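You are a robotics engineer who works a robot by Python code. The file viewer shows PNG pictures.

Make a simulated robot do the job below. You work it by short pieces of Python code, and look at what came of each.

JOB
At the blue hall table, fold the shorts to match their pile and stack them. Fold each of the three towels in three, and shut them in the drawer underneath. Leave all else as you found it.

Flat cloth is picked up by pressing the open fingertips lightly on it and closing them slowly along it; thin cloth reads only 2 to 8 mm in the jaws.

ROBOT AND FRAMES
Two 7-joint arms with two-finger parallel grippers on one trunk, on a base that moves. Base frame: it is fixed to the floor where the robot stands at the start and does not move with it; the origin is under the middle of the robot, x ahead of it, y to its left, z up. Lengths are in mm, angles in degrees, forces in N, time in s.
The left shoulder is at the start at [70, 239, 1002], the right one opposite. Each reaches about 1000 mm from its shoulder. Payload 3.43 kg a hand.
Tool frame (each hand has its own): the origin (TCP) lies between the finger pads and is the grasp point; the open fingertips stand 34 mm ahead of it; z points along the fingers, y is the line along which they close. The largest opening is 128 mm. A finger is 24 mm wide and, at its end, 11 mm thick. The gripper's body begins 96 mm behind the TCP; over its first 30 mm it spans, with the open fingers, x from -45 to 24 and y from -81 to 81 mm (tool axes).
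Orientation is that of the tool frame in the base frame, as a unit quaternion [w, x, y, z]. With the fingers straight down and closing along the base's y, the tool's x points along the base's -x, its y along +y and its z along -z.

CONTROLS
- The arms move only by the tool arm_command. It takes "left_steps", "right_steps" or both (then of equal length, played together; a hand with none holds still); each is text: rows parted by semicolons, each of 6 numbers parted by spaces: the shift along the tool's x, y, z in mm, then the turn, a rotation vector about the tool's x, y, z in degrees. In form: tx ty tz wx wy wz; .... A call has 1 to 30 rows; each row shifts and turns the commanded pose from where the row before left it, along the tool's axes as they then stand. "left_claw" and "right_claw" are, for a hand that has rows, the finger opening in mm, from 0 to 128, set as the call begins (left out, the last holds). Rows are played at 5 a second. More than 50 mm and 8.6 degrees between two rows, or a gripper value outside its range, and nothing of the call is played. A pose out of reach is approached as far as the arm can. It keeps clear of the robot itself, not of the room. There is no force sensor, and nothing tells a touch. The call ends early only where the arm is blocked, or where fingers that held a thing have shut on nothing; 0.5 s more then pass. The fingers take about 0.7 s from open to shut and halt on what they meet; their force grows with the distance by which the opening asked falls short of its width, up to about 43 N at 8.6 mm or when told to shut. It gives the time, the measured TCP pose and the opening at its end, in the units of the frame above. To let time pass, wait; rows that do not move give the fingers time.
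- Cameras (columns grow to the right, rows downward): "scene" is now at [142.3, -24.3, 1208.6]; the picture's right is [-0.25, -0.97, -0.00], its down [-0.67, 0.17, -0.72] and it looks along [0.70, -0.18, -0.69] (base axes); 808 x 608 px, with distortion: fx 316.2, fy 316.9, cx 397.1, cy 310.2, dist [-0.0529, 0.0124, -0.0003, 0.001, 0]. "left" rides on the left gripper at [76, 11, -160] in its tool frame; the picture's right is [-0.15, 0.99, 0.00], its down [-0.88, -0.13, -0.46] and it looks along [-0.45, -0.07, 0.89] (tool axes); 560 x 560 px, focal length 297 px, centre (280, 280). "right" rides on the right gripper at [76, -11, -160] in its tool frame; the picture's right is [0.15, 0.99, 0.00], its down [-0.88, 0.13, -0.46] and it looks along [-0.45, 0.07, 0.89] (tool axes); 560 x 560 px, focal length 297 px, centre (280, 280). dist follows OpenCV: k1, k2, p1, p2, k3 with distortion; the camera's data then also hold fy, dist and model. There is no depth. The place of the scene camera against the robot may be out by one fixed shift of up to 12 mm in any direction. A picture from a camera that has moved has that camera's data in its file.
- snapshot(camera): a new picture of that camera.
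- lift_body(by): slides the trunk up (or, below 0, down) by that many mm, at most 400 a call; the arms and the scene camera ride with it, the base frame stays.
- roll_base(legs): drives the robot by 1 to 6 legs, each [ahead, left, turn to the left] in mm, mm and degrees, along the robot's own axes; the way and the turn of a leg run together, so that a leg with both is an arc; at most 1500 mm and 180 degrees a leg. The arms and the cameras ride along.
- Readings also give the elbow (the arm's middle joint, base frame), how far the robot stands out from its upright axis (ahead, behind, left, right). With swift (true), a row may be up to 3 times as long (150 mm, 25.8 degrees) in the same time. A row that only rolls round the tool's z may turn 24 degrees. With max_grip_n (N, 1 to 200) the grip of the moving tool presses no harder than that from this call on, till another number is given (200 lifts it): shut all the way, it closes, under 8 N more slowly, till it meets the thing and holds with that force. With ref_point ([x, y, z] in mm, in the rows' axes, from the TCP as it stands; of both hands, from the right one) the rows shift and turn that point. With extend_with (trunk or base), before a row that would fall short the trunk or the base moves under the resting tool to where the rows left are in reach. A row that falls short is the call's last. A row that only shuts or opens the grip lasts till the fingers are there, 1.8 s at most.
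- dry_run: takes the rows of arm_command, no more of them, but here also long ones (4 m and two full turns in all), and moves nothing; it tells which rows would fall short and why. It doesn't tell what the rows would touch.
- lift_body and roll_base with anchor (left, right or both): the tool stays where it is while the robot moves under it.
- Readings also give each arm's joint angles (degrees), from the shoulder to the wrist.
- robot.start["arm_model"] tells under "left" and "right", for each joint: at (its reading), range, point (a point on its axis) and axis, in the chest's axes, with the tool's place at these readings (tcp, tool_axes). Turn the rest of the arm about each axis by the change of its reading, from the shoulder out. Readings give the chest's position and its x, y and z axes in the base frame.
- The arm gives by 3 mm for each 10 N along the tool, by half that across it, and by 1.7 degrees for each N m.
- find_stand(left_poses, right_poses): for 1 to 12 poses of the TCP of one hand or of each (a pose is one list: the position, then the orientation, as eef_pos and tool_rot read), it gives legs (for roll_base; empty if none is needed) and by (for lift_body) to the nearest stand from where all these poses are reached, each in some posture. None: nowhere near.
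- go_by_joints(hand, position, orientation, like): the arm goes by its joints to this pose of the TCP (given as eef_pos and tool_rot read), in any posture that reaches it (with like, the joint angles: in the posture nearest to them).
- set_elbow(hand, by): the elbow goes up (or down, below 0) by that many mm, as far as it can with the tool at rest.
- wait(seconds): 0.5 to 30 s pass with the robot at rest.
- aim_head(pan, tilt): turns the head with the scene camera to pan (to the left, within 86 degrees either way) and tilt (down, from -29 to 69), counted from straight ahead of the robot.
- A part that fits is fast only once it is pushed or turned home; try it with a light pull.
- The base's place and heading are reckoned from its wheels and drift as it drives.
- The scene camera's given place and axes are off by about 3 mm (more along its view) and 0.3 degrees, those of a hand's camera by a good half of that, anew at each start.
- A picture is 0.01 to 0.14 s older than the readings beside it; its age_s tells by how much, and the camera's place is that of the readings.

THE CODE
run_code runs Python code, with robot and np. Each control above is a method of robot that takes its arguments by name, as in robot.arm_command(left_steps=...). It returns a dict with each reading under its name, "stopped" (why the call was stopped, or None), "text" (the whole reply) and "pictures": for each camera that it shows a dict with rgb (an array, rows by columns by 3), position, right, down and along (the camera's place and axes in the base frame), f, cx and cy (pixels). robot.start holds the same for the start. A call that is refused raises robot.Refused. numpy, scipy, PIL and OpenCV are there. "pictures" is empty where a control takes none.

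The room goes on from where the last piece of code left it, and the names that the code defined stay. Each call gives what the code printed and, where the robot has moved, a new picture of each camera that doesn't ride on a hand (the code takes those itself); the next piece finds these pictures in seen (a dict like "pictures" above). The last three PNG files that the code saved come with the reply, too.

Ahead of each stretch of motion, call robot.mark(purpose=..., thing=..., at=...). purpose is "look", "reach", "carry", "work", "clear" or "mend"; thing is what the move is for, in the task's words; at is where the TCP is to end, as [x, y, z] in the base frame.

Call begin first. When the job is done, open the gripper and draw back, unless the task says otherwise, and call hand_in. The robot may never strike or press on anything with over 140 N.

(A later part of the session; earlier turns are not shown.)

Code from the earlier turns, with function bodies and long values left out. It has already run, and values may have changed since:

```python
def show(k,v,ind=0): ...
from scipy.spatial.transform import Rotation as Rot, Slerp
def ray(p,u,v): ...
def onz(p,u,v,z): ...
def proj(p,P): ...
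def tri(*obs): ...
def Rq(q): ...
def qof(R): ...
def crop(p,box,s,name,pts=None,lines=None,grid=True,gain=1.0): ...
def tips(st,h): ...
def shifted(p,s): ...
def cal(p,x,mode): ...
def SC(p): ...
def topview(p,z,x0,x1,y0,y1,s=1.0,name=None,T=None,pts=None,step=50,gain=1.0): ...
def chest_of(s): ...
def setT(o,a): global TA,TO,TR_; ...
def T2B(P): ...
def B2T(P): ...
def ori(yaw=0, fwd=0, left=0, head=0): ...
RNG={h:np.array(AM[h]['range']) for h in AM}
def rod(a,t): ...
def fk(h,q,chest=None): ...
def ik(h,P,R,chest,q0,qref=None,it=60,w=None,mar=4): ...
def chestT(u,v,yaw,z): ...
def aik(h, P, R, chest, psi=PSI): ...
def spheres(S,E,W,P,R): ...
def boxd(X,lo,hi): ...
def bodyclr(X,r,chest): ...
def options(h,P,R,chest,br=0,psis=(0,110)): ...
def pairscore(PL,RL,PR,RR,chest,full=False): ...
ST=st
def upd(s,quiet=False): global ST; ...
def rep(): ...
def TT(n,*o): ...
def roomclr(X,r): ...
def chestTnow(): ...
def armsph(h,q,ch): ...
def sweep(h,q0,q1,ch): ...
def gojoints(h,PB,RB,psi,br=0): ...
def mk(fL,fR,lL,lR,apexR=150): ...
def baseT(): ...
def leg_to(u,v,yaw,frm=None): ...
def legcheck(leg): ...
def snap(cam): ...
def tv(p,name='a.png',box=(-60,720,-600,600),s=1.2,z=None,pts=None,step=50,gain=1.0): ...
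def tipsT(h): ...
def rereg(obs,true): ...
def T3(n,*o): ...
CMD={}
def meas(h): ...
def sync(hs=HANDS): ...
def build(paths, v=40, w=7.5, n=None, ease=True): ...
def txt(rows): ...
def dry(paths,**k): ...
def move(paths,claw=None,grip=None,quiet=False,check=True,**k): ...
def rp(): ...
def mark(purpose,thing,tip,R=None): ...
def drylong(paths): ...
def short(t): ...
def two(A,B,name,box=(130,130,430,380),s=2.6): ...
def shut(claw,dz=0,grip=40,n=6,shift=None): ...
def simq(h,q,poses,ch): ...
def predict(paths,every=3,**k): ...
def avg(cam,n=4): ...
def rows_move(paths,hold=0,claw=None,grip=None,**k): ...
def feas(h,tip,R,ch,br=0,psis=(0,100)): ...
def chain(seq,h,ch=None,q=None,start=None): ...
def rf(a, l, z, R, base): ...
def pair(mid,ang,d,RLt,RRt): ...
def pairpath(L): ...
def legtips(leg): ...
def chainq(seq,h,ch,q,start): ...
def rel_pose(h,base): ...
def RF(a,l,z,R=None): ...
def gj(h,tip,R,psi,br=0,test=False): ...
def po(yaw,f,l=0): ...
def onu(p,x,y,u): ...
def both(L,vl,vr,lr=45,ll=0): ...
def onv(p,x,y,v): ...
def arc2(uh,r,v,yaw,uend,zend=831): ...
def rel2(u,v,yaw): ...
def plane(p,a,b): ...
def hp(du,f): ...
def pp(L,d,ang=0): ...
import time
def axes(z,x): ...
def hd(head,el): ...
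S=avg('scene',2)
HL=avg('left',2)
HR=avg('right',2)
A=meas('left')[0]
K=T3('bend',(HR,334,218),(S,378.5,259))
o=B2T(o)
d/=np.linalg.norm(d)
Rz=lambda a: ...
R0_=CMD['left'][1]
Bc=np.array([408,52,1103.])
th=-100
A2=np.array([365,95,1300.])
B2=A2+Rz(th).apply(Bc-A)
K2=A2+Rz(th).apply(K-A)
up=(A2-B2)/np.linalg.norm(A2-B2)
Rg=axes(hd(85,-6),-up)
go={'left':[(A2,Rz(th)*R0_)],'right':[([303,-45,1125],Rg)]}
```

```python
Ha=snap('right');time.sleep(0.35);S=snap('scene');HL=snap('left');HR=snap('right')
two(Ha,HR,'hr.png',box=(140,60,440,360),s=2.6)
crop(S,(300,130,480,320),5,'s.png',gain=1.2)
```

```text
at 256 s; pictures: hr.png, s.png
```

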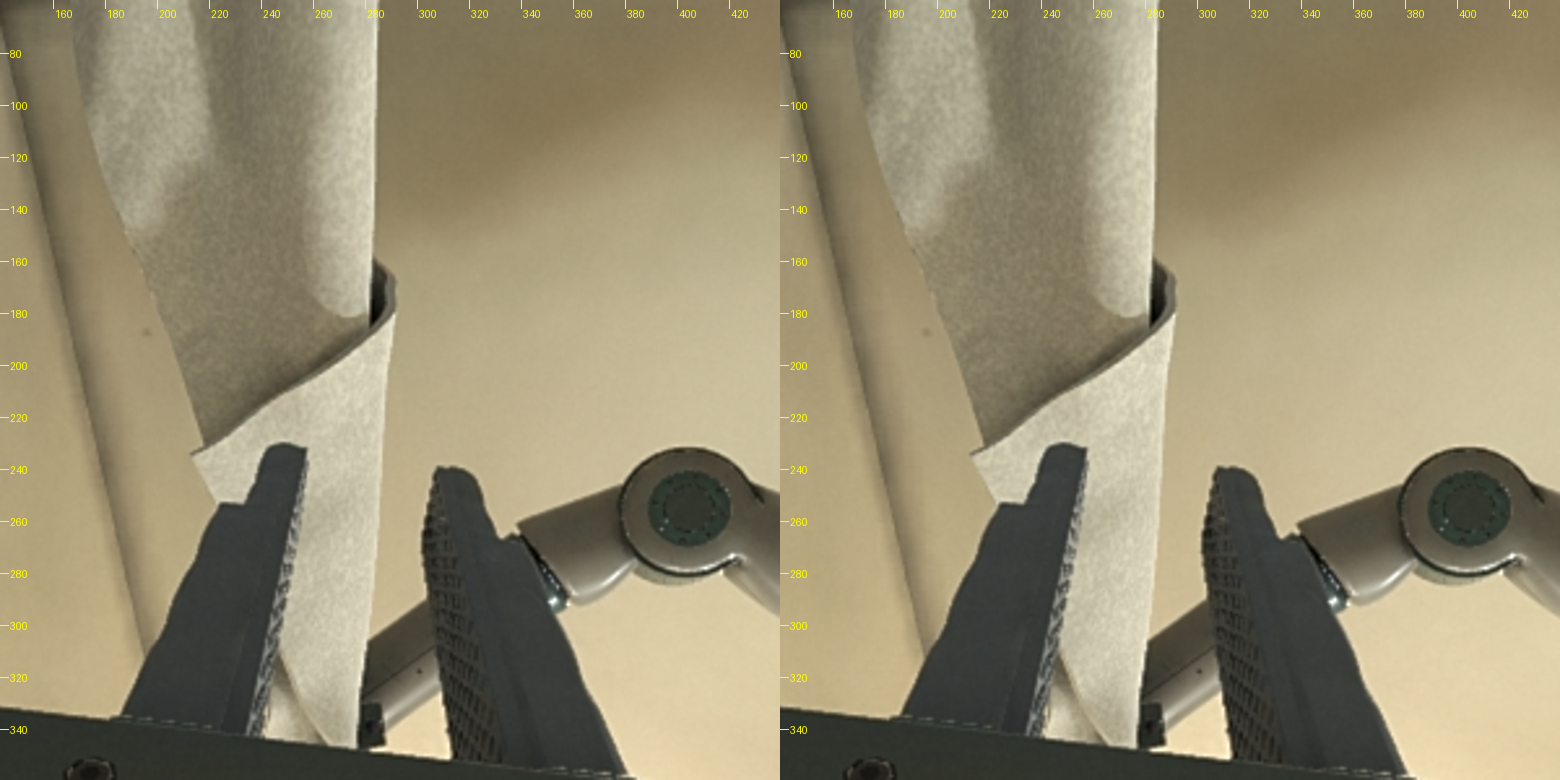

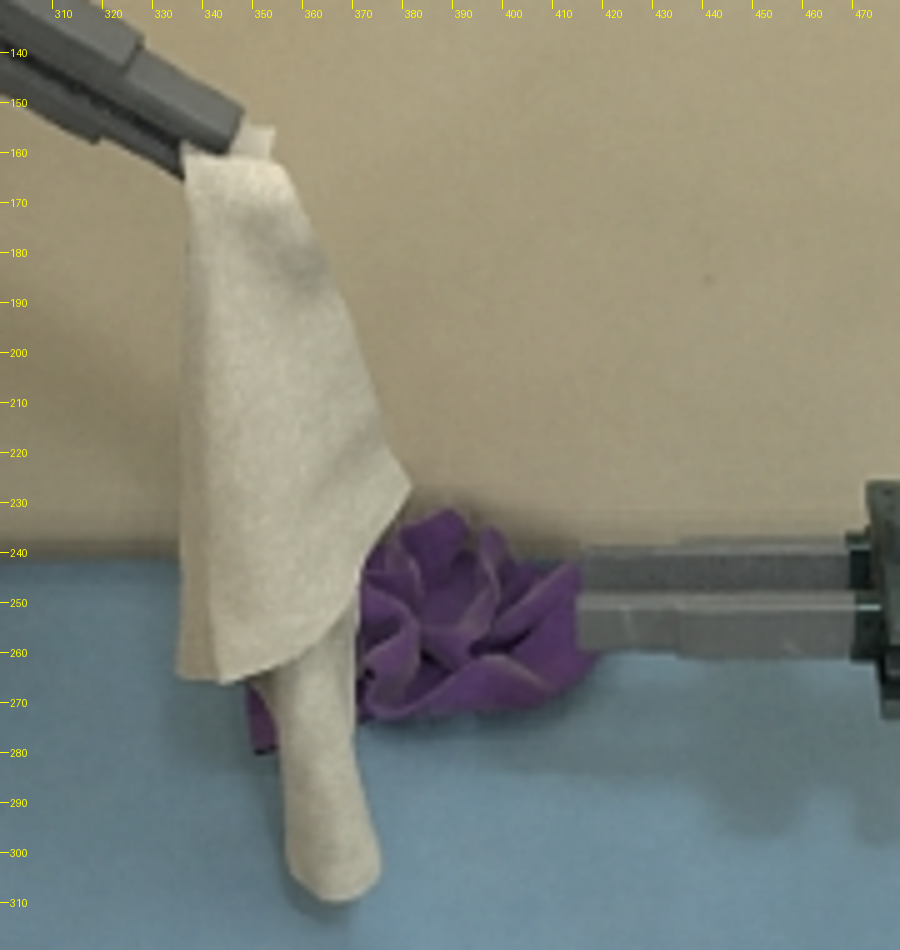

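```python
S=avg('scene');HR=avg('right');HL=avg('left')
A=meas('left')[0]
B=T3('B',(HR,213,234),(S,381.5,226.5))
def curve3(P1,c1,P2,c2,n=200):
    c2=np.array(c2,float);L=np.r_[0,np.cumsum(np.linalg.norm(np.diff(c2,axis=0),axis=1))];s=np.linspace(0,L[-1],n)
    C=np.c_[np.interp(s,L,c2[:,0]),np.interp(s,L,c2[:,1])];out=[]
    for x,y in c1:
        r=[tri((P1,x,y),(P2,a,b)) for a,b in C];i=int(np.argmin([max(e) for P,e in r]));out.append(B2T(r[i][0]));print((x,y),C[i].round(),out[-1].round(),r[i][1])
    return np.array(out)
E=curve3(HR,[(225,228),(240,216),(258,204),(275,193),(287,183),(291,172)],S,[(381.5,226.5),(376,234),(371.5,242),(370,250),(364,258),(355,263),(345,266)])
E2=curve3(HR,[(222,251),(248,312),(256,330),(264,343)],S,[(381.5,226.5),(377,219),(372,202),(367,187),(362,175),(357,163)])
print(np.linalg.norm(B-A))
crop(HR,(170,120,330,360),5,'hr.png',gain=1.1)
crop(HL,(0,100,400,400),3,'hl.png',gain=1.1,pts=T2B(np.vstack([B,E])))
```

```text
B [ 377.7   31.  1124.4] [0.4, 0.4]
(225, 228) [378. 231.] [ 367.   38. 1121.] [0.1, 0.1]
(240, 216) [374. 238.] [ 352.   49. 1112.] [0.1, 0.1]
(258, 204) [371. 246.] [ 334.   56. 1103.] [0.0, 0.0]
(275, 193) [367. 254.] [ 317.   64. 1094.] [0.1, 0.1]
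(287, 183) [361. 260.] [ 305.   79. 1087.] [0.1, 0.1]
(291, 172) [352. 264.] [ 301.  101. 1077.] [0.0, 0.0]
(222, 251) [378. 221.] [ 373.   37. 1143.] [0.1, 0.1]
(248, 312) [370. 196.] [ 361.   51. 1221.] [0.1, 0.1]
(256, 330) [367. 186.] [ 356.   56. 1248.] [0.1, 0.1]
(264, 343) [363. 178.] [ 349.   61. 1270.] [0.0, 0.0]
186.77733369486
at 256 s; pictures: hr.png, hl.png
```

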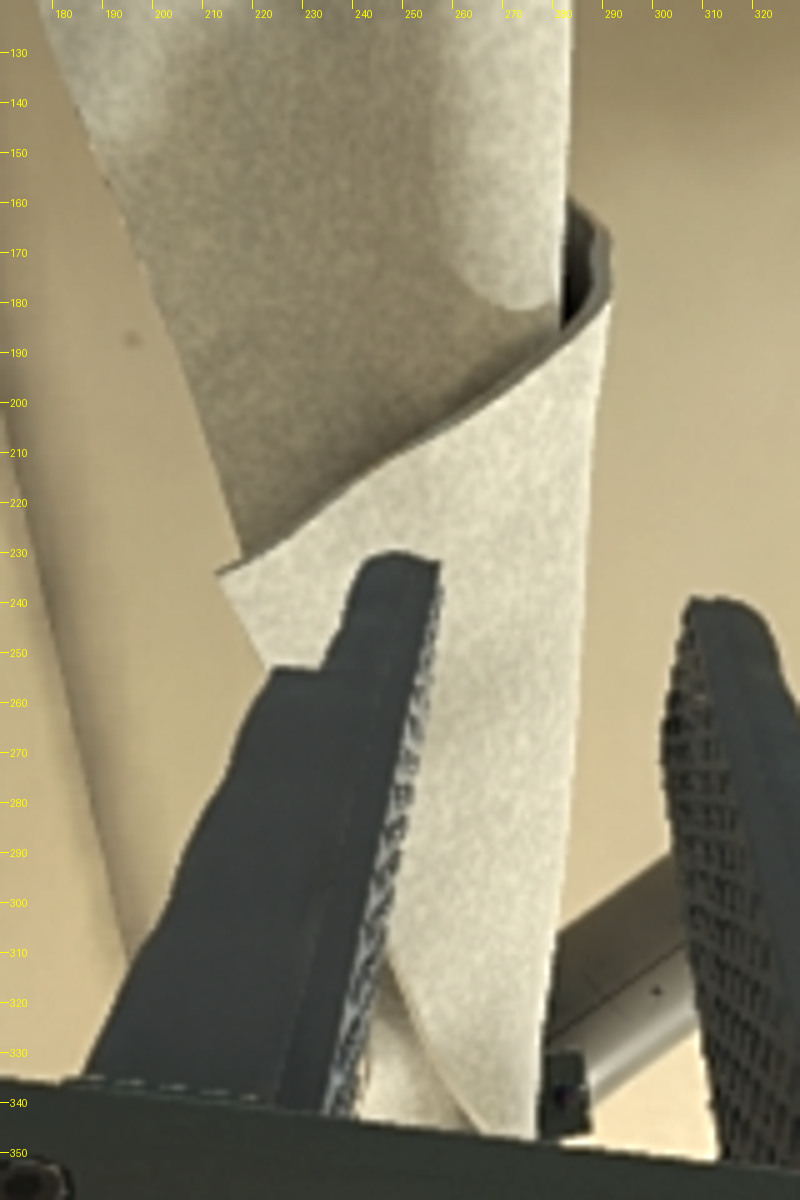

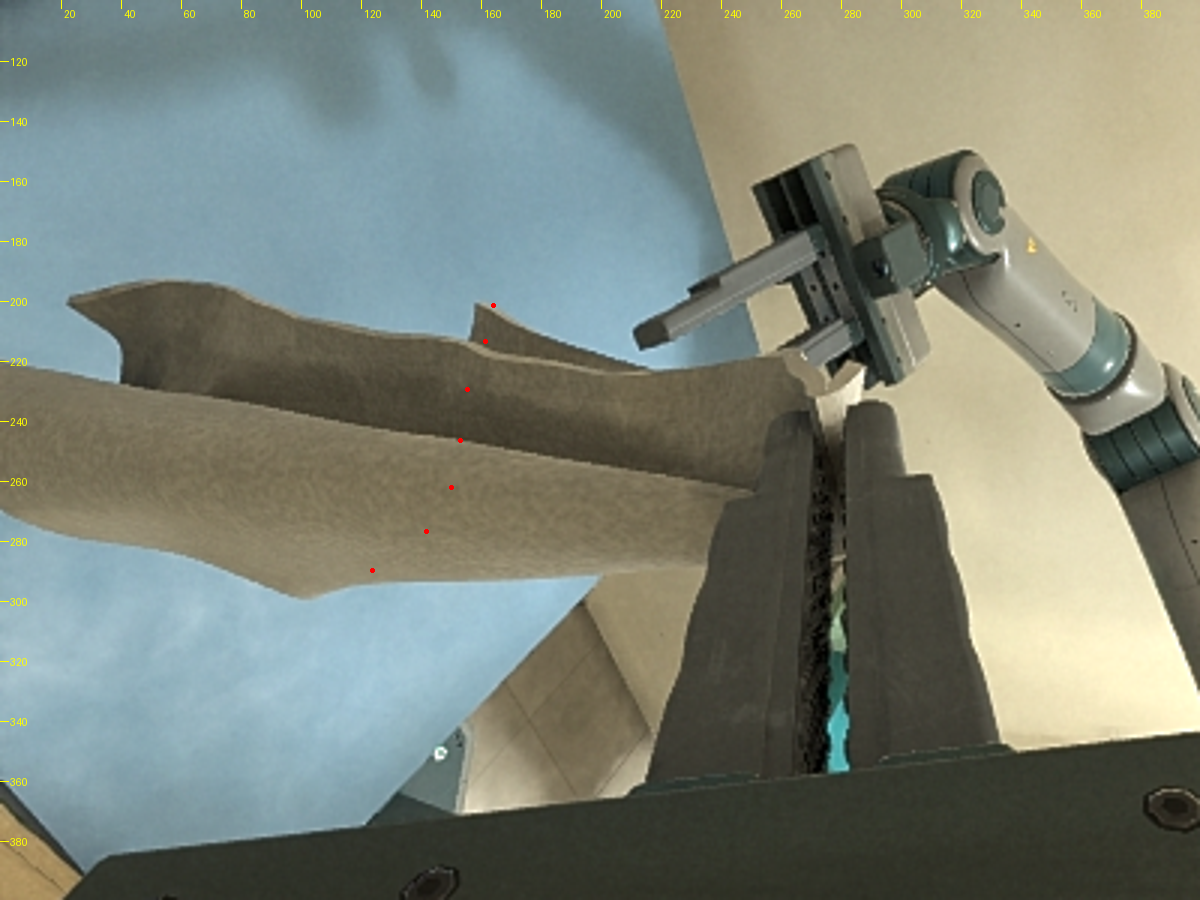

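```python
ch=chestTnow()
upv=np.array([-0.17,0.2,0.96]);upv/=np.linalg.norm(upv)
RL=CMD['left'][1];AL=CMD['left'][0]
def trial(du,dv,phi,head,el=-10):
    A3=AL+[du,dv,0];Z=Rz(phi);B3=A3+Z.apply(B-AL);u3=Z.apply(upv);Rg=axes(hd(head,el),-u3)
    tip=A3+Z.apply(np.array([340,54,1110.])-AL)+17*u3
    o=build({'left':[(A3,Z*RL)],'right':[(tip,Rg)]})
    out=[]
    for h in o:
        q,e=simq(h,ST[h+'_joint angles'],o[h][1],ch)[-1];X,r=armsph(h,q,ch);out.append((q.round(),round(e),round(roomclr(X,r))))
    print(du,dv,phi,head,'mis',150+phi-head,*out)
for du,dv,phi,head in[(0,0,0,105),(0,0,0,110),(-60,0,-10,120),(-80,-30,-15,120),(-80,-30,-20,120),(-100,-30,-15,125),(-50,-40,-20,115),(-50,-60,-25,115)]:
    trial(du,dv,phi,head)
```

```text
0 0 0 105 mis 45 (array([  62.,   19.,  -21.,   65.,   97., -103., -152.]), 0, 122) (array([ 63.,  17., -75.,  46., -30.,  75.,  73.]), 0, 226)
0 0 0 110 mis 40 (array([  62.,   19.,  -21.,   65.,   97., -103., -152.]), 0, 122) (array([ 65.,  11., -76.,  34., -30.,  85.,  70.]), 0, 204)
-60 0 -10 120 mis 20 (array([  60.,   20.,  -21.,   71.,  103., -109., -152.]), 0, 117) (array([ 64.,  14., -79.,  46., -30.,  86.,  76.]), 0, 228)
-80 -30 -15 120 mis 15 (array([  60.,   17.,  -22.,   72.,  103., -110., -151.]), 0, 137) (array([ 63.,  21., -79.,  56., -30.,  83.,  79.]), 0, 251)
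-80 -30 -20 120 mis 10 (array([  63.,   17.,  -28.,   67.,  107., -112., -157.]), 0, 138) (array([ 63.,  21., -79.,  57., -30.,  82.,  80.]), 0, 253)
-100 -30 -15 125 mis 10 (array([  57.,   18.,  -22.,   78.,  105., -110., -148.]), 0, 130) (array([ 64.,  20., -80.,  56., -30.,  86.,  79.]), 0, 251)
-50 -40 -20 115 mis 15 (array([  68.,   15.,  -31.,   57.,  106., -112., -163.]), 0, 155) (array([ 63.,  21., -78.,  54., -30.,  81.,  79.]), 0, 244)
-50 -60 -25 115 mis 10 (array([  72.,   13.,  -39.,   50.,  111., -112., -169.]), 0, 173) (array([ 63.,  23., -78.,  54., -29.,  81.,  80.]), 0, 246)
at 256 s; pictures: none, as the robot has not moved
```

```python
A3=AL+[-80,-30,0];Z=Rz(-15);B3=A3+Z.apply(B-AL);u3=Z.apply(upv);Rg=axes(hd(120,-10),-u3);print(B3,Rg.as_matrix().round(2))
pre=B3-52*Rg.apply([0,0,1])+10*u3;print(pre)
go={'left':[(A3,Z*RL)],'right':[(pre,Rg)]}
mark('reach','grey towel',B3+45*Rg.apply([0,0,1])+17*u3,Rg)
move(go,claw={'right':42},v=10,w=4)
```

```text
[ 280.7   -0.1 1124.4] [[ 0.1 -0.9 -0.5]
 [-0.2 -0.5  0.8]
 [-1.   0.  -0.2]]
[ 305.2  -42.1 1143.1]
t 259.3 None chest [-337.5    2.1 1443.4]
   left tip [ 285.6   63.5 1300.2] err [ 0.6 -1.5  0.2] 0.4 gap 4.8 elb [  95.  378. 1273.] clr 115 q [  61.   21.  -29.   74.  109. -106. -152.]
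   right tip [ 304.8  -43.7 1142.9] err [-0.3 -1.6 -0.1] 0.2 gap 42.3 elb [ 113. -337. 1290.] clr 197 q [ 68.  18. -78.  35. -30. 100.  74.]
at 259 s; pictures: scene
```

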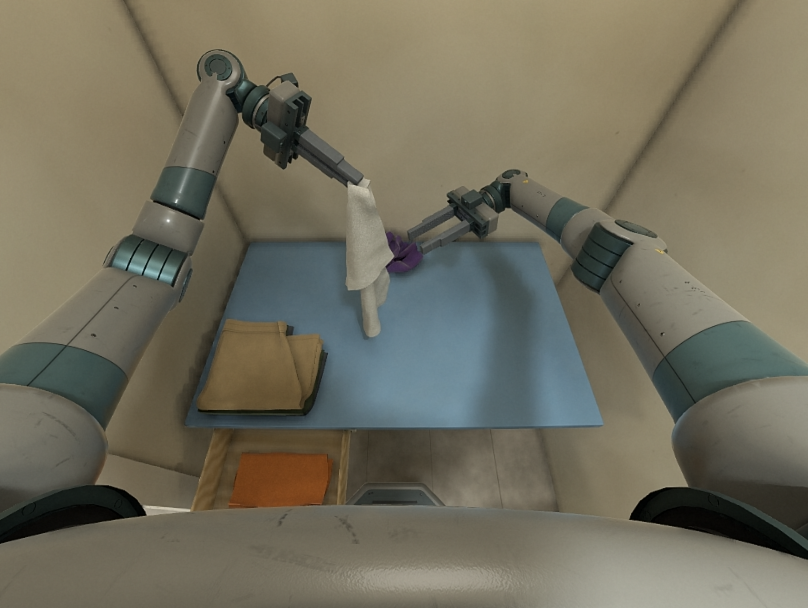

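```python
Ha=snap('right');time.sleep(0.35);S=snap('scene');HL=snap('left');HR=snap('right')
two(Ha,HR,'hr.png',box=(160,100,400,360),s=3.2)
crop(S,(330,150,470,330),6,'s.png',gain=1.2)
```

```text
at 261 s; pictures: hr.png, s.png
```

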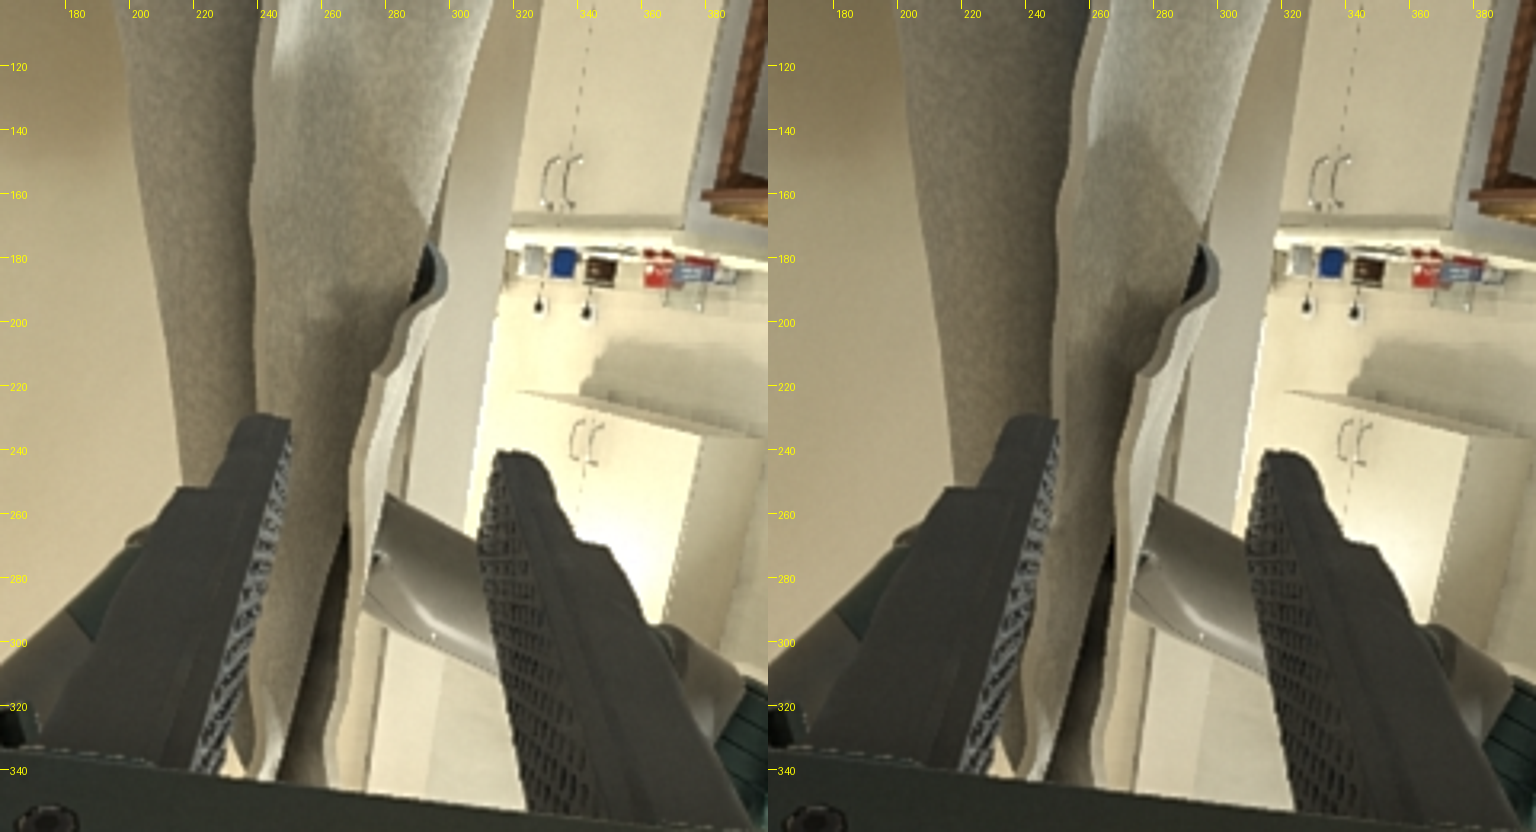

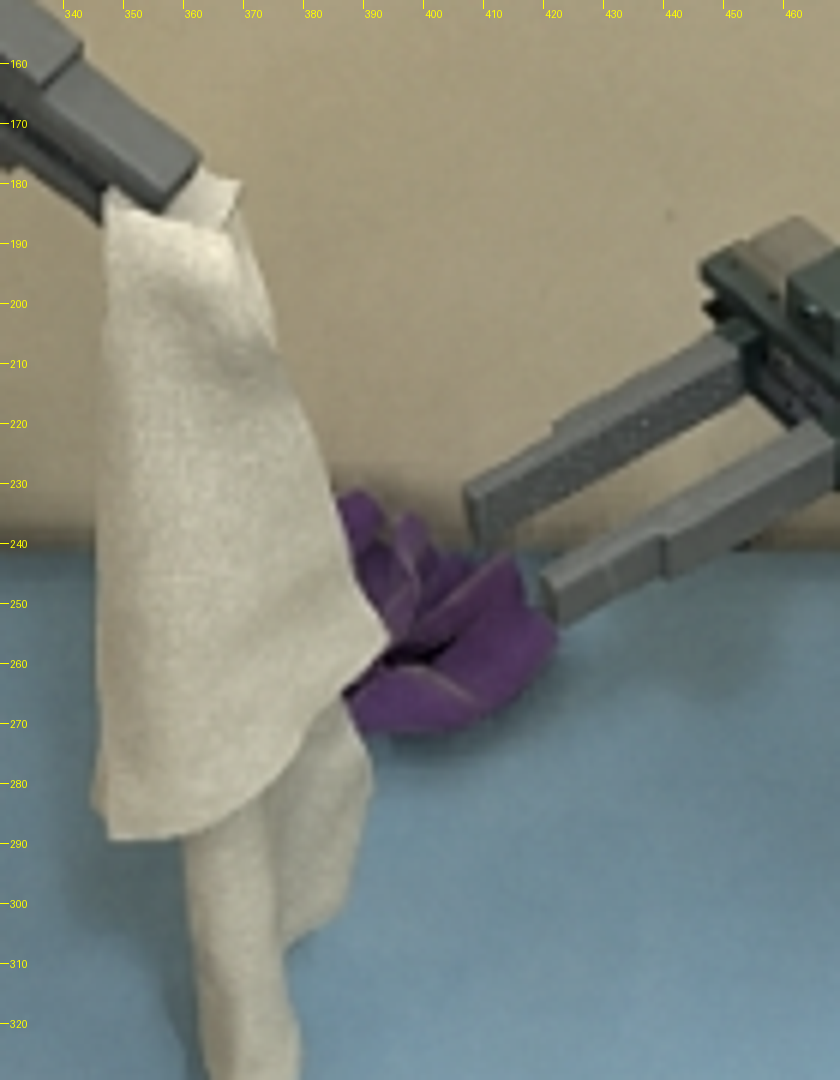

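```python
S=avg('scene');HR=avg('right');HL=avg('left')
tp,Rr=meas('right');loc=lambda P:Rr.inv().apply(P-tp)
B=T3('B',(HR,276,216.5),(S,394.5,255.5));print('B in tool',loc(B))
E=curve3(HR,[(281,213),(285,205),(288,199),(294,194),(298,188)],S,[(394.5,255.5),(386,265),(381,270),(377,279),(368,286),(357,289),(348,289)])
print(loc(E).round())
E2=curve3(HR,[(273,228),(270,245),(269,270)],S,[(394.5,255.5),(389,248),(384,230),(378,212),(373,200)])
print(loc(E2).round())
crop(HR,(200,140,340,300),7,'hr.png',gain=1.1)
crop(HL,(0,120,320,340),4,'hl.png',gain=1.1,pts=T2B(np.vstack([B,E])))
```

```text
B [ 284.1    0.3 1123.7] [1.0, 1.0]
B in tool [10.3 -4.3 51.1]
(281, 213) [392. 258.] [ 278.    5. 1122.] [0.0, 0.0]
(285, 205) [388. 263.] [ 269.   14. 1115.] [0.0, 0.0]
(288, 199) [384. 267.] [ 261.   23. 1110.] [0.0, 0.0]
(294, 194) [380. 273.] [ 249.   32. 1105.] [0.1, 0.1]
(298, 188) [378. 277.] [ 242.   36. 1099.] [0.0, 0.0]
[[ 11.  -1.  58.]
 [ 15.   2.  72.]
 [ 18.   4.  85.]
 [ 21.  10.  99.]
 [ 26.  14. 106.]]
(273, 228) [392. 252.] [ 283.    6. 1135.] [0.1, 0.1]
(270, 245) [389. 247.] [ 281.   12. 1151.] [0.1, 0.1]
(269, 270) [387. 240.] [ 277.   16. 1176.] [0.1, 0.1]
[[ -2.  -6.  55.]
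 [-19.  -7.  58.]
 [-44.  -4.  59.]]
at 262 s; pictures: hr.png, hl.png
```

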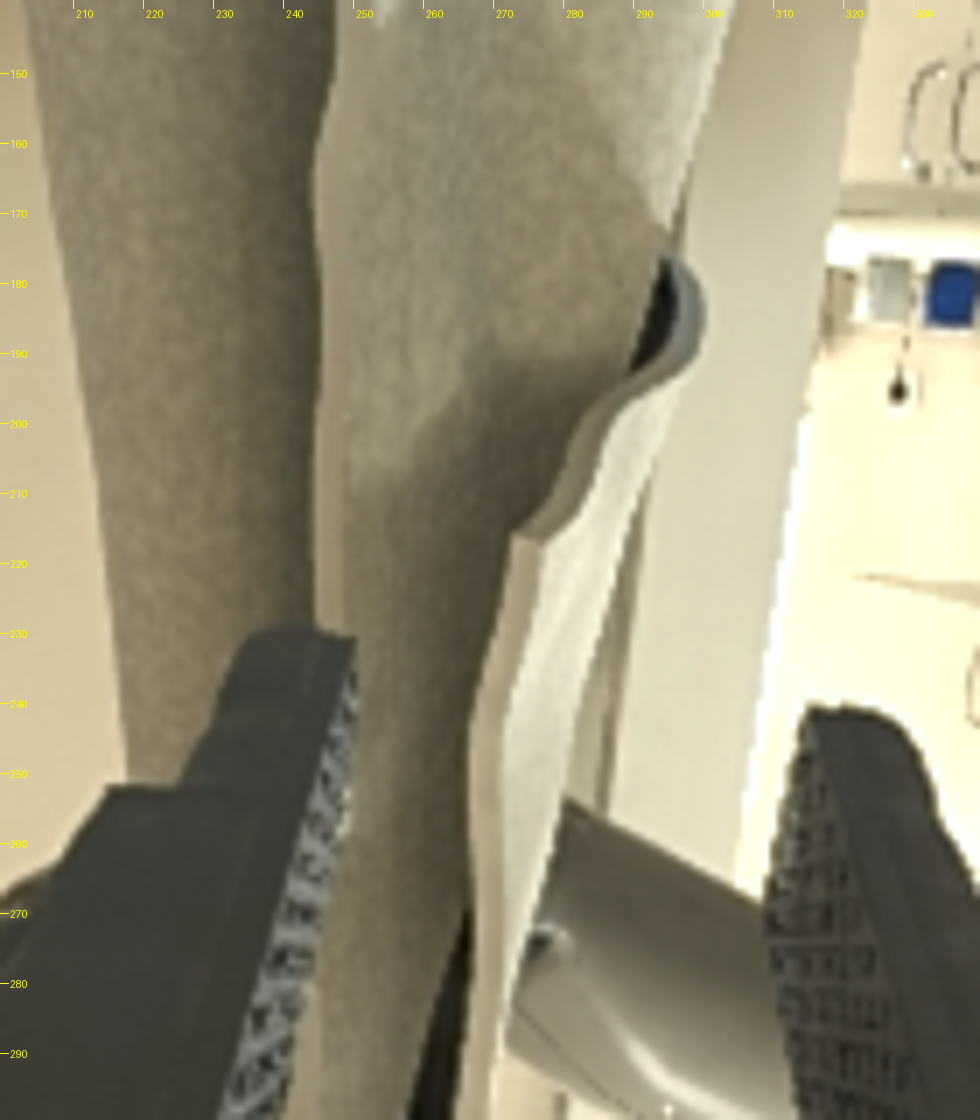

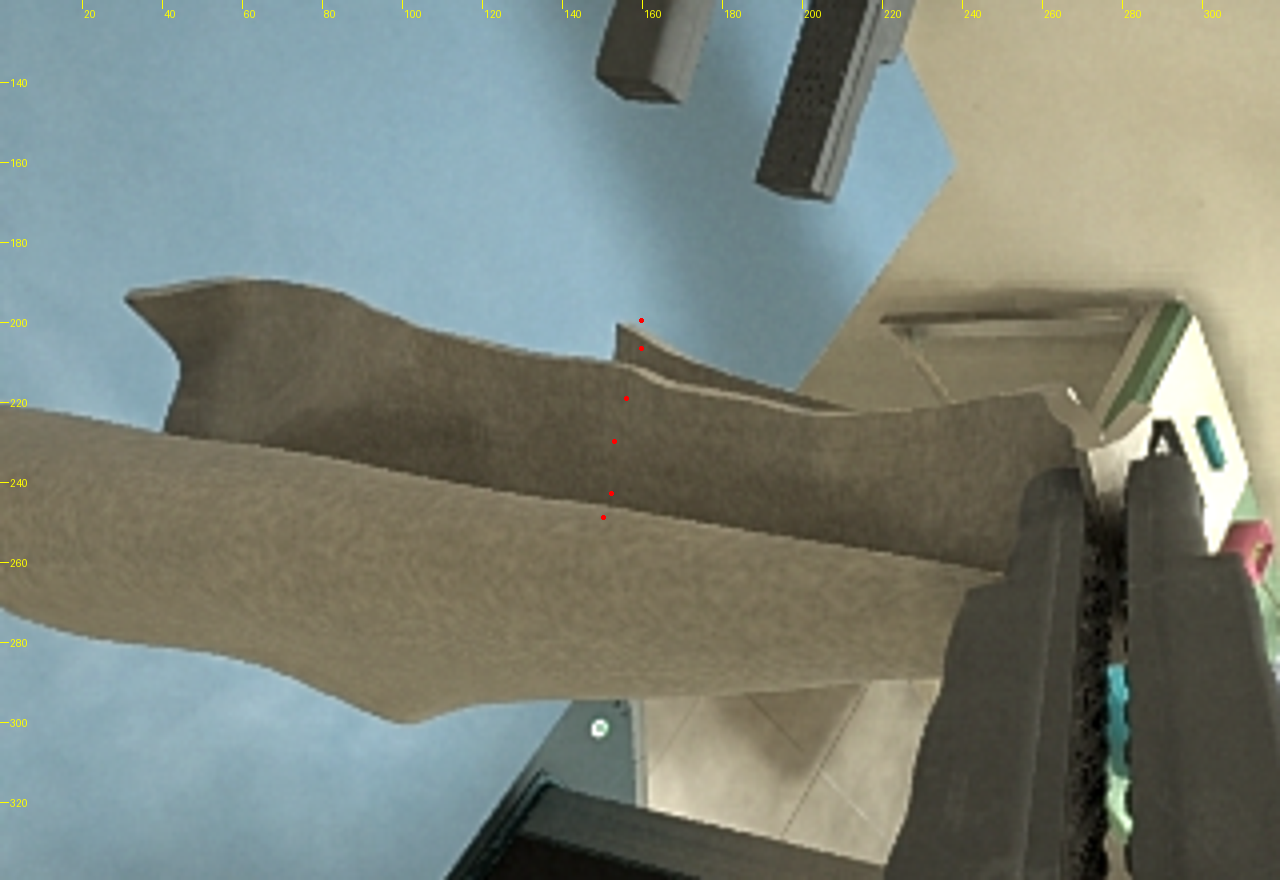

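```python
c,Rc=CMD['right'];Rn=Rc*Rot.from_euler('y',8,degrees=True)
W=lambda l:c+Rc.apply(l)
go={'right':[(W([-6,1.5,48]),Rc*Rot.from_euler('y',5,degrees=True)),(W([-3,4,75]),Rn),(W([1,7,98]),Rn)]}
mark('reach','grey towel',W([1,7,98]),Rn)
move(go,claw={'right':34},v=16)
HR=snap('right');S=snap('scene')
crop(HR,(180,120,380,360),4,'hr.png',gain=1.1)
crop(S,(330,150,470,330),6,'s.png',gain=1.2)
```

```text
t 264.9 None chest [-337.5    2.6 1443.4]
   left tip [ 285.5   64.2 1299.8] err [ 0.5 -0.8 -0.2] 0.4 gap 4.8 elb [  95.  378. 1272.] clr 115 q [  61.   21.  -29.   74.  109. -106. -152.]
   right tip [ 251.5   36.9 1125.2] err [ 0.6 -1.  -0.1] 0.3 gap 34.2 elb [ 101. -370. 1284.] clr 254 q [ 66.  22. -81.  62. -35.  78.  84.]
at 265 s; pictures: scene, hr.png, s.png
```

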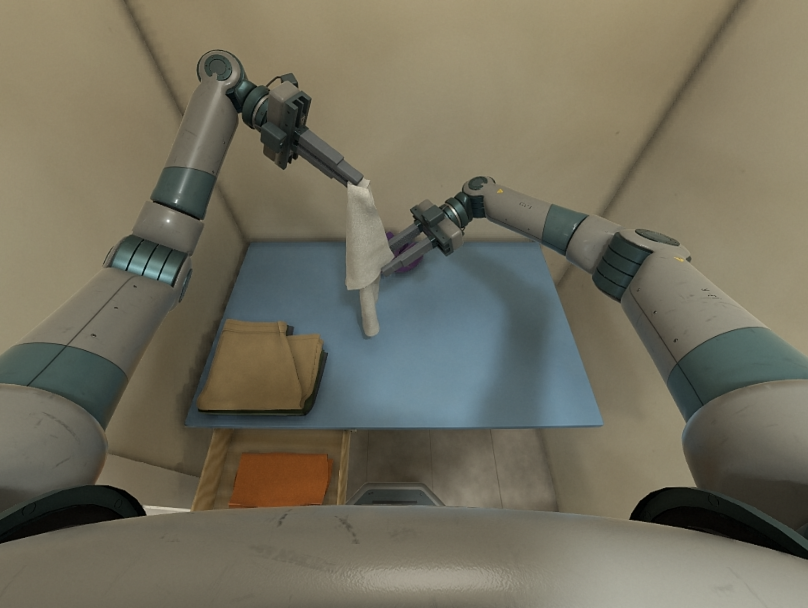

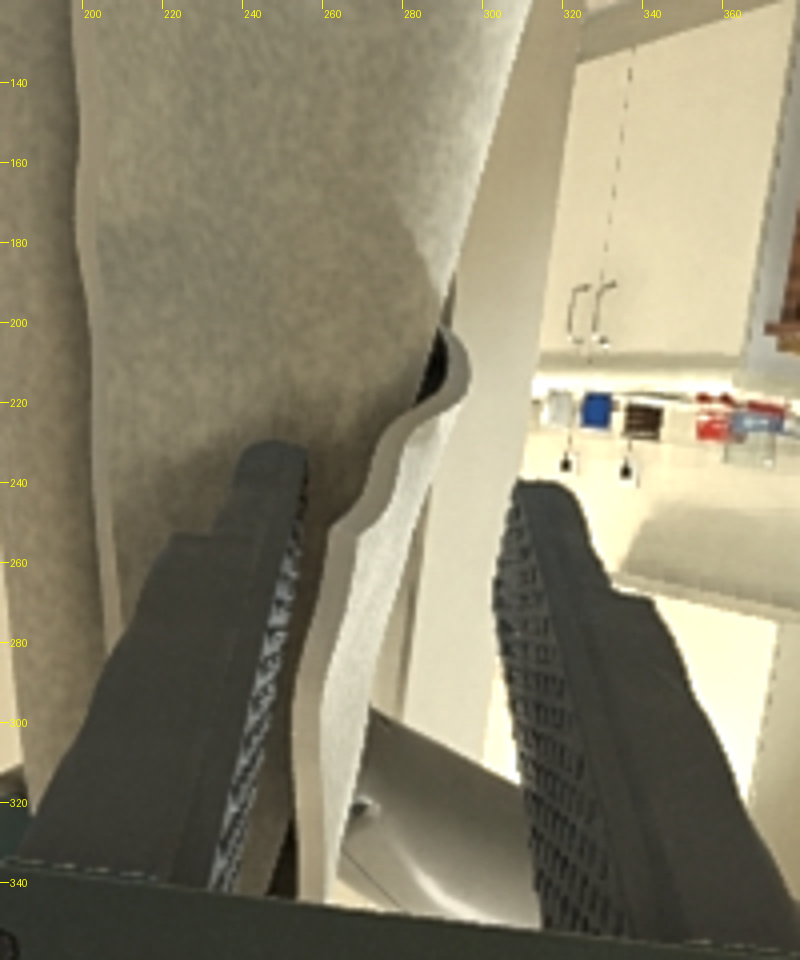

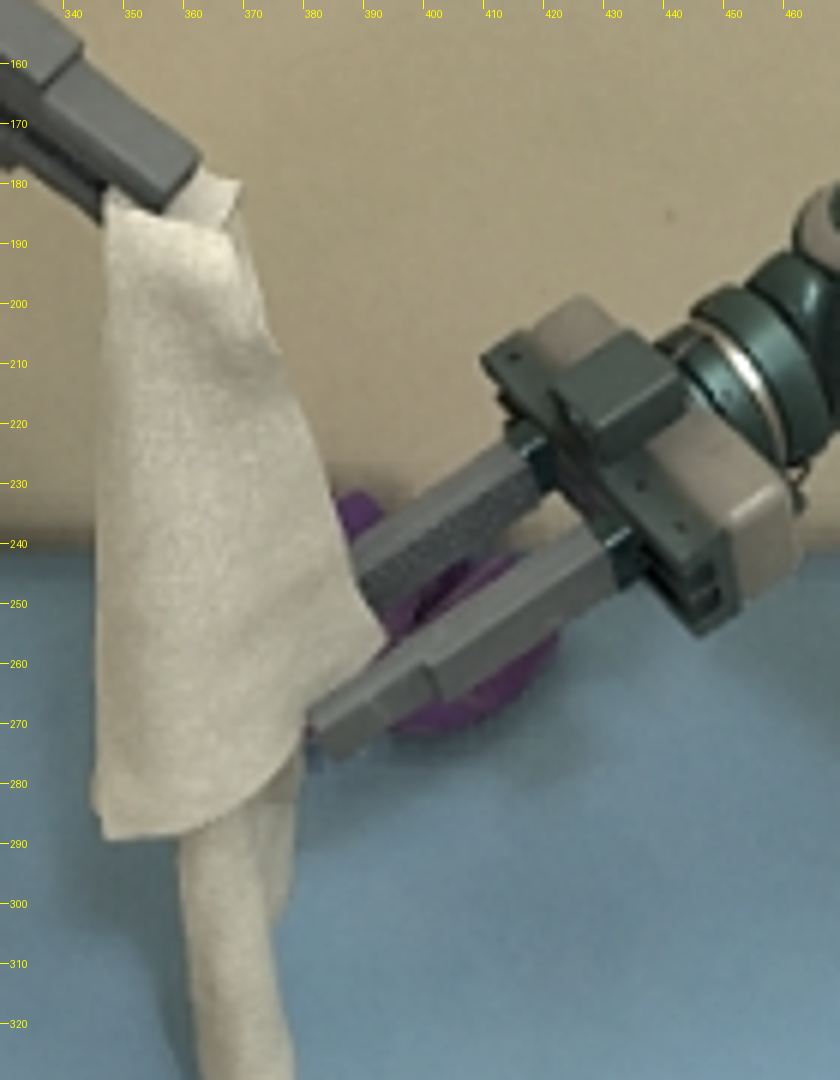

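```python
shut({'right':0},dz=1,grip=30,n=6,shift={'right':Rn.apply([0,-3,0])})
HR=snap('right');S=snap('scene')
crop(HR,(180,120,380,360),4,'hr.png',gain=1.1)
crop(S,(330,150,470,330),6,'s.png',gain=1.2)
print(np.linalg.norm(meas('left')[0]-meas('right')[0]))
```

```text
t 268.6 None chest [-337.5    2.5 1443.4]
   left tip [ 285.4   64.2 1299.9] err [ 0.4 -0.8 -0.1] 0.4 gap 4.8 elb [  95.  378. 1272.] clr 114 q [  61.   21.  -29.   74.  109. -106. -152.]
   right tip [ 254.    37.9 1126. ] err [ 0.5 -1.5 -0.1] 0.1 gap 3.1 elb [ 102. -368. 1285.] clr 251 q [ 66.  22. -81.  61. -36.  78.  83.]
178.66250427481282
at 269 s; pictures: scene, hr.png, s.png
```

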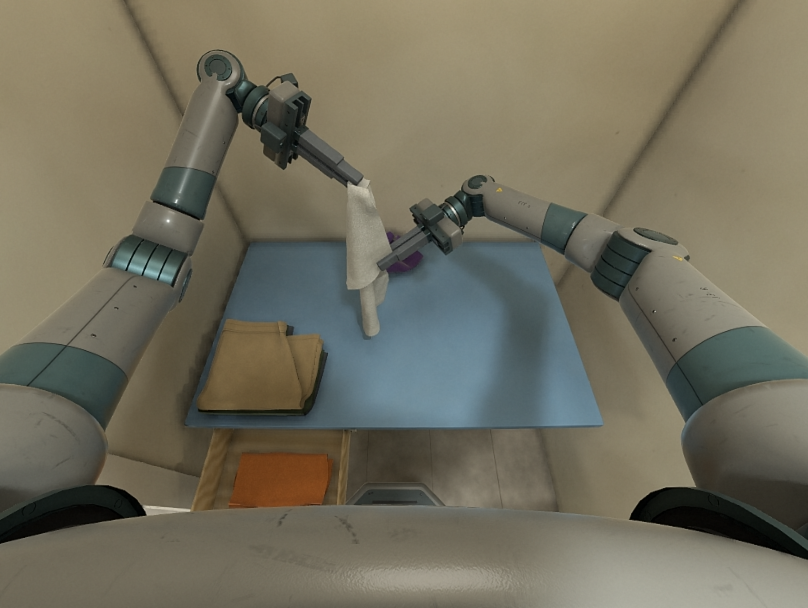

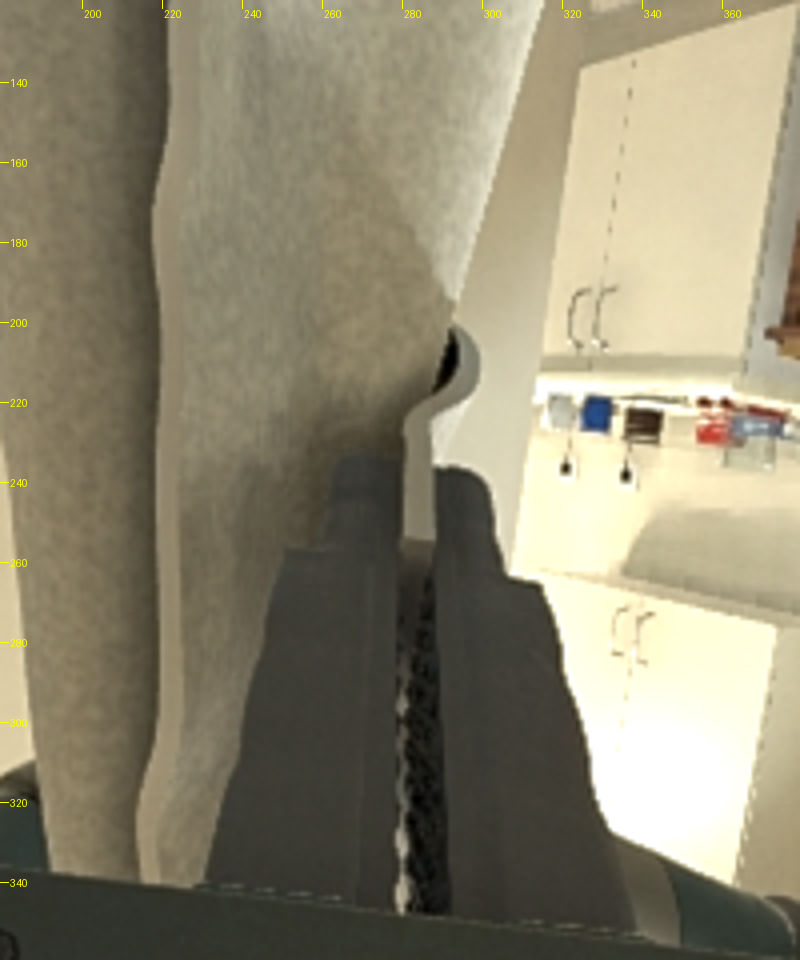

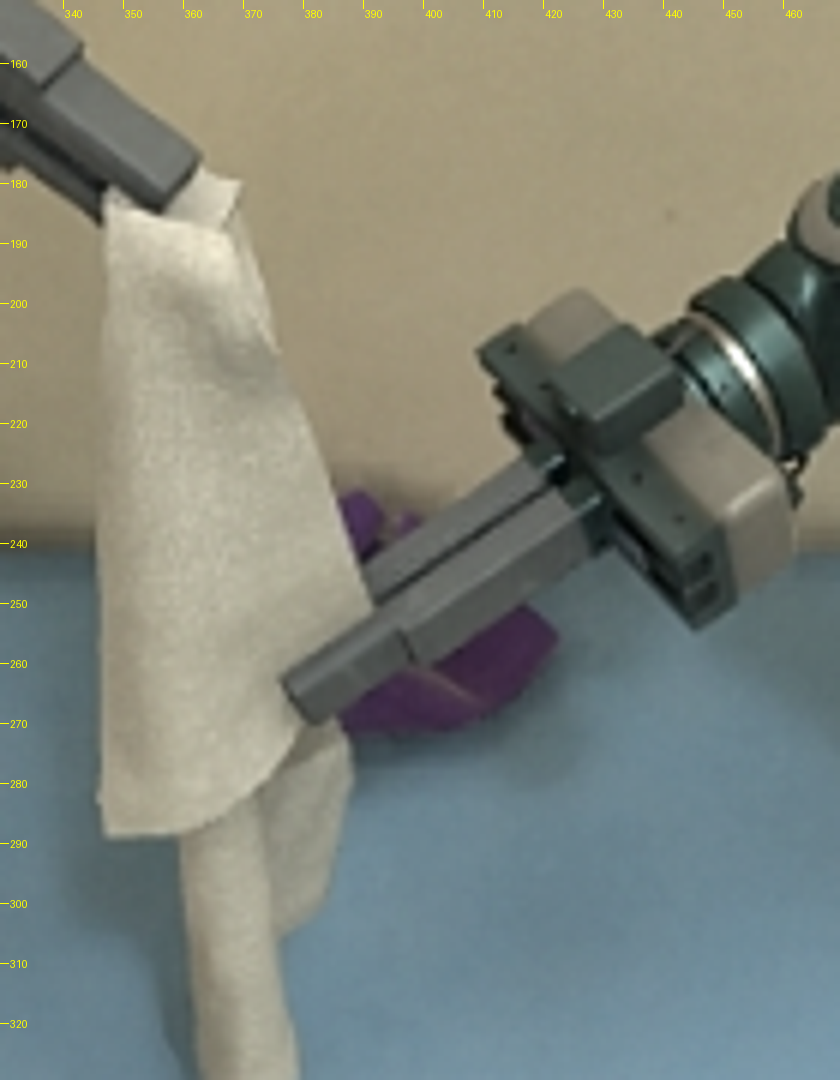

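```python
RL0=po(-90,60)
def spreadpath(mid):
    L=[([300,75,1295],Rz(-75)*RL0),([320,88,1280],Rz(-40)*RL0),([338,98,1262],Rz(-12)*RL0),([345,100,1250],po(-90,58))]
    return {'left':L,'right':mid}
go=spreadpath([([275,10,1140],axes(hd(80,-10),[0.1,-0.3,-1])),([305,-35,1160],axes(hd(42,-5),[0.1,-0.6,-0.8])),([332,-70,1205],axes(hd(12,-15),[0,-0.9,-0.4])),([345,-92,1250],po(90,58))])
for a,b in zip(go['left'],go['right']):print(np.linalg.norm(np.array(a[0])-b[0]).round())
predict(go,every=2)
```

```text
170.0
172.0
178.0
192.0
left 22 rows
    1 [ 289.   67. 1299.] q [  57.   24.  -27.   83.  105.  -97. -143.] e 0 elb [  79.  404. 1252.] clr 89 227
    3 [ 294.   71. 1298.] q [  52.   28.  -25.   95.   98.  -87. -130.] e 0 elb [  51.  434. 1231.] clr 59 231
    5 [ 300.   75. 1295.] q [  48.   32.  -25.  107.   87.  -78. -115.] e 0 elb [  27.  455. 1217.] clr 38 235
    7 [ 307.   79. 1291.] q [  46.   33.  -25.  115.   75.  -74. -100.] e 0 elb [  12.  463. 1207.] clr 30 235
    9 [ 314.   84. 1285.] q [ 44.  32. -26. 121.  61. -74. -86.] e 0 elb [   5.  459. 1195.] clr 34 230
    11 [ 321.   88. 1280.] q [ 42.  30. -28. 127.  45. -79. -73.] e 0 elb [   6.  442. 1182.] clr 51 219
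    13 [ 328.   93. 1273.] q [ 42.  26. -31. 129.  33. -85. -64.] e 0 elb [  11.  419. 1170.] clr 74 206
    15 [ 334.   96. 1267.] q [ 42.  23. -34. 130.  21. -92. -57.] e 0 elb [  17.  390. 1160.] clr 103 190
    17 [ 339.   98. 1260.] q [ 42.  19. -37. 129.  11. -98. -52.] e 0 elb [  25.  361. 1154.] clr 132 176
    19 [ 343.  100. 1254.] q [  43.   16.  -39.  127.    5. -102.  -49.] e 0 elb [  31.  340. 1153.] clr 153 167
    21 [ 345.  100. 1250.] q [  43.   14.  -40.  126.    1. -106.  -47.] e 0 elb [  36.  325. 1153.] clr 168 161
right 22 rows
    1 [ 259.   33. 1129.] q [ 63.  29. -79.  72. -36.  65.  85.] e 0 elb [  80. -414. 1273.] clr 216 235
    3 [ 266.   22. 1134.] q [ 58.  36. -76.  85. -36.  46.  87.] e 0 elb [  41. -464. 1257.] clr 166 249
    5 [ 275.   10. 1140.] q [ 52.  42. -73.  96. -38.  28.  87.] e 0 elb [   3. -497. 1241.] clr 133 258
    7 [ 285.   -4. 1146.] q [ 53.  46. -79. 106. -45.   7.  88.] e 0 elb [ -10. -521. 1256.] clr 109 270
    9 [ 295.  -21. 1152.] q [ 60.  47. -93. 114. -47. -17.  86.] e 0 elb [  -0. -530. 1287.] clr 100 279
    11 [ 306.  -36. 1161.] q [ 63.  46. -99. 118. -42. -38.  75.] e 0 elb [  11. -521. 1291.] clr 109 254
    13 [ 316.  -49. 1174.] q [  71.   43. -106.  124.  -26.  -54.   57.] e 0 elb [  42. -506. 1326.] clr 124 234
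    15 [ 326.  -62. 1191.] q [  76.   38. -108.  127.  -15.  -71.   45.] e 0 elb [  72. -477. 1351.] clr 153 221
    17 [ 334.  -73. 1210.] q [  82.   34. -108.  128.   -4.  -83.   35.] e 0 elb [  97. -448. 1381.] clr 182 222
    19 [ 341.  -84. 1232.] q [  91.   32. -108.  128.   16.  -85.   24.] e 0 elb [ 110. -434. 1440.] clr 196 240
    21 [ 345.  -92. 1250.] q [  97.   29. -108.  126.   29.  -87.   16.] e 0 elb [ 116. -418. 1483.] clr 212 255
every row is in reach
at 270 s; pictures: scene
```

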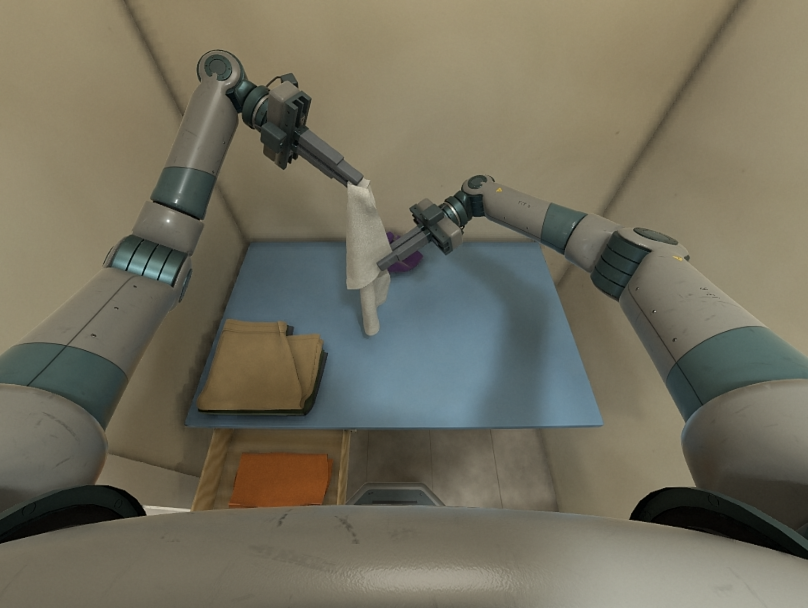

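```python
def summ(go,**k):
    o=build(go,**k);ch=chestTnow()
    for h in o:
        Q=simq(h,ST[h+'_joint angles'],o[h][1],ch);XX=[armsph(h,q,ch) for q,e in Q];qq=np.array([q for q,e in Q])
        print('  ',h,len(Q),'q',qq[-1].round(),'elb',XX[-1][0][3].round(),'clr',round(min(roomclr(*x) for x in XX)),round(min(bodyclr(*x,ch) for x in XX)),'mar',np.minimum(qq-RNG[h][:,0],RNG[h][:,1]-qq).min(0).round(),'dq',np.abs(np.diff(qq,axis=0)).max().round(),'e',round(max(e for q,e in Q)))
    if len(o)==2: print('   dist',[int(np.linalg.norm(a[0]-b[0])) for a,b in zip(o['left'][1],o['right'][1])])
L=[([335,50,1295],Rz(-75)*RL0),([360,65,1280],Rz(-40)*RL0),([355,88,1262],Rz(-12)*RL0),([345,100,1250],po(-90,58))]
for nm,mid in {
 'a':[([315,-10,1140],axes(hd(80,0),[0.1,-0.1,-1])),([345,-55,1160],axes(hd(45,18),[0.3,-0.5,-0.8])),([348,-80,1205],axes(hd(15,8),[0.2,-0.95,-0.2])),([345,-92,1250],po(90,58))],
 'b':[([315,-10,1140],axes(hd(80,10),[0.1,0,-1])),([345,-55,1160],axes(hd(45,30),[0.5,-0.5,-0.6])),([348,-80,1205],axes(hd(15,15),[0.2,-1,0])),([345,-92,1250],po(90,58))],
 'c':[([315,-10,1140],axes(hd(80,-5),[0.3,-0.1,-1])),([345,-55,1160],axes(hd(45,5),[0.5,-0.6,-0.6])),([348,-80,1205],axes(hd(20,0),[0.3,-1,0])),([345,-92,1250],po(90,58))],
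 'd':[([315,-10,1140],axes(hd(75,-10),[-0.2,-0.1,-1])),([345,-55,1160],axes(hd(30,0),[0,0,-1])),([348,-80,1205],axes(hd(10,0),[0.1,-0.9,-0.4])),([345,-92,1250],po(90,58))],
 }.items():
    print(nm);summ({'left':L,'right':mid})
```

```text
a
   left 28 q [  43.   14.  -40.  126.    0. -106.  -48.] elb [  35.  323. 1152.] clr 61 160 mar [109.  37. 107.  18.  57.   9.  22.] dq 7.0 e 0
   right 28 q [  51.   21.  -51.  126.    7. -105.  -35.] elb [  58. -364. 1200.] clr 126 140 mar [ 80.  44.  67.  16. 118.  10.  89.] dq 12.0 e 0
   dist [177, 175, 173, 171, 169, 167, 166, 166, 166, 167, 167, 168, 169, 170, 170, 171, 171, 172, 173, 175, 176, 178, 180, 182, 184, 187, 190, 192]
b
   left 32 q [  43.   13.  -40.  126.    0. -106.  -48.] elb [  34.  322. 1151.] clr 62 159 mar [109.  36. 107.  18.  56.   9.  21.] dq 7.0 e 0
   right 32 q [  40.   10.  -36.  126.   -3. -105.  -53.] elb [  24. -293. 1137.] clr 82 88 mar [ 74.  33.  67.  16. 112.  10.  90.] dq 15.0 e 0
   dist [177, 175, 173, 171, 170, 168, 167, 166, 166, 166, 166, 167, 167, 168, 169, 169, 170, 170, 171, 171, 172, 173, 174, 176, 177, 179, 181, 183, 186, 188, 190, 192]
c
   left 25 q [  43.   14.  -40.  126.    0. -106.  -48.] elb [  35.  324. 1153.] clr 61 160 mar [109.  37. 107.  18.  57.   9.  22.] dq 8.0 e 0
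   right 25 q [  68.   29.  -72.  126.   18. -100.  -13.] elb [  93. -418. 1307.] clr 117 219 mar [ 93.  47.  65.  16. 113.  15.  89.] dq 11.0 e 0
   dist [177, 175, 173, 170, 169, 167, 166, 166, 166, 167, 168, 169, 170, 170, 171, 171, 173, 174, 176, 178, 181, 184, 187, 190, 192]
d
   left 29 q [  43.   14.  -40.  126.    0. -106.  -48.] elb [  35.  323. 1152.] clr 61 160 mar [109.  37. 107.  18.  56.   9.  21.] dq 7.0 e 0
   right 29 q [ 79.  31. -86. 126.  23. -95.  -1.] elb [ 106. -430. 1375.] clr 113 223 mar [ 91.  46.  55.  16. 124.  20.  72.] dq 11.0 e 0
   dist [177, 176, 174, 172, 170, 168, 167, 166, 166, 166, 167, 168, 170, 170, 170, 171, 171, 172, 173, 173, 174, 175, 177, 179, 181, 183, 186, 189, 192]
at 270 s; pictures: none, as the robot has not moved
```

```python
mid=[([315,-10,1140],axes(hd(80,0),[0.1,-0.1,-1])),([345,-55,1160],axes(hd(45,18),[0.3,-0.5,-0.8])),([348,-80,1205],axes(hd(15,8),[0.2,-0.95,-0.2])),([345,-92,1250],po(90,58))]
go={'left':L,'right':mid}
mark('work','grey towel',[345,4,1250],po(90,58))
move(go)
```

```text
t 276.4 None chest [-339.2    2.2 1442.9]
   left tip [ 344.6   98.9 1249.9] err [-0.4 -1.1 -0.1] 0.3 gap 4.6 elb [  33.  323. 1155.] clr 169 q [  44.   14.  -40.  126.    1. -106.  -48.]
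   right tip [ 345.1  -93.3 1250. ] err [ 0.1 -1.3  0. ] 0.4 gap 3.1 elb [  55. -361. 1197.] clr 270 q [  50.   20.  -50.  126.    6. -105.  -36.]
at 276 s; pictures: scene
```

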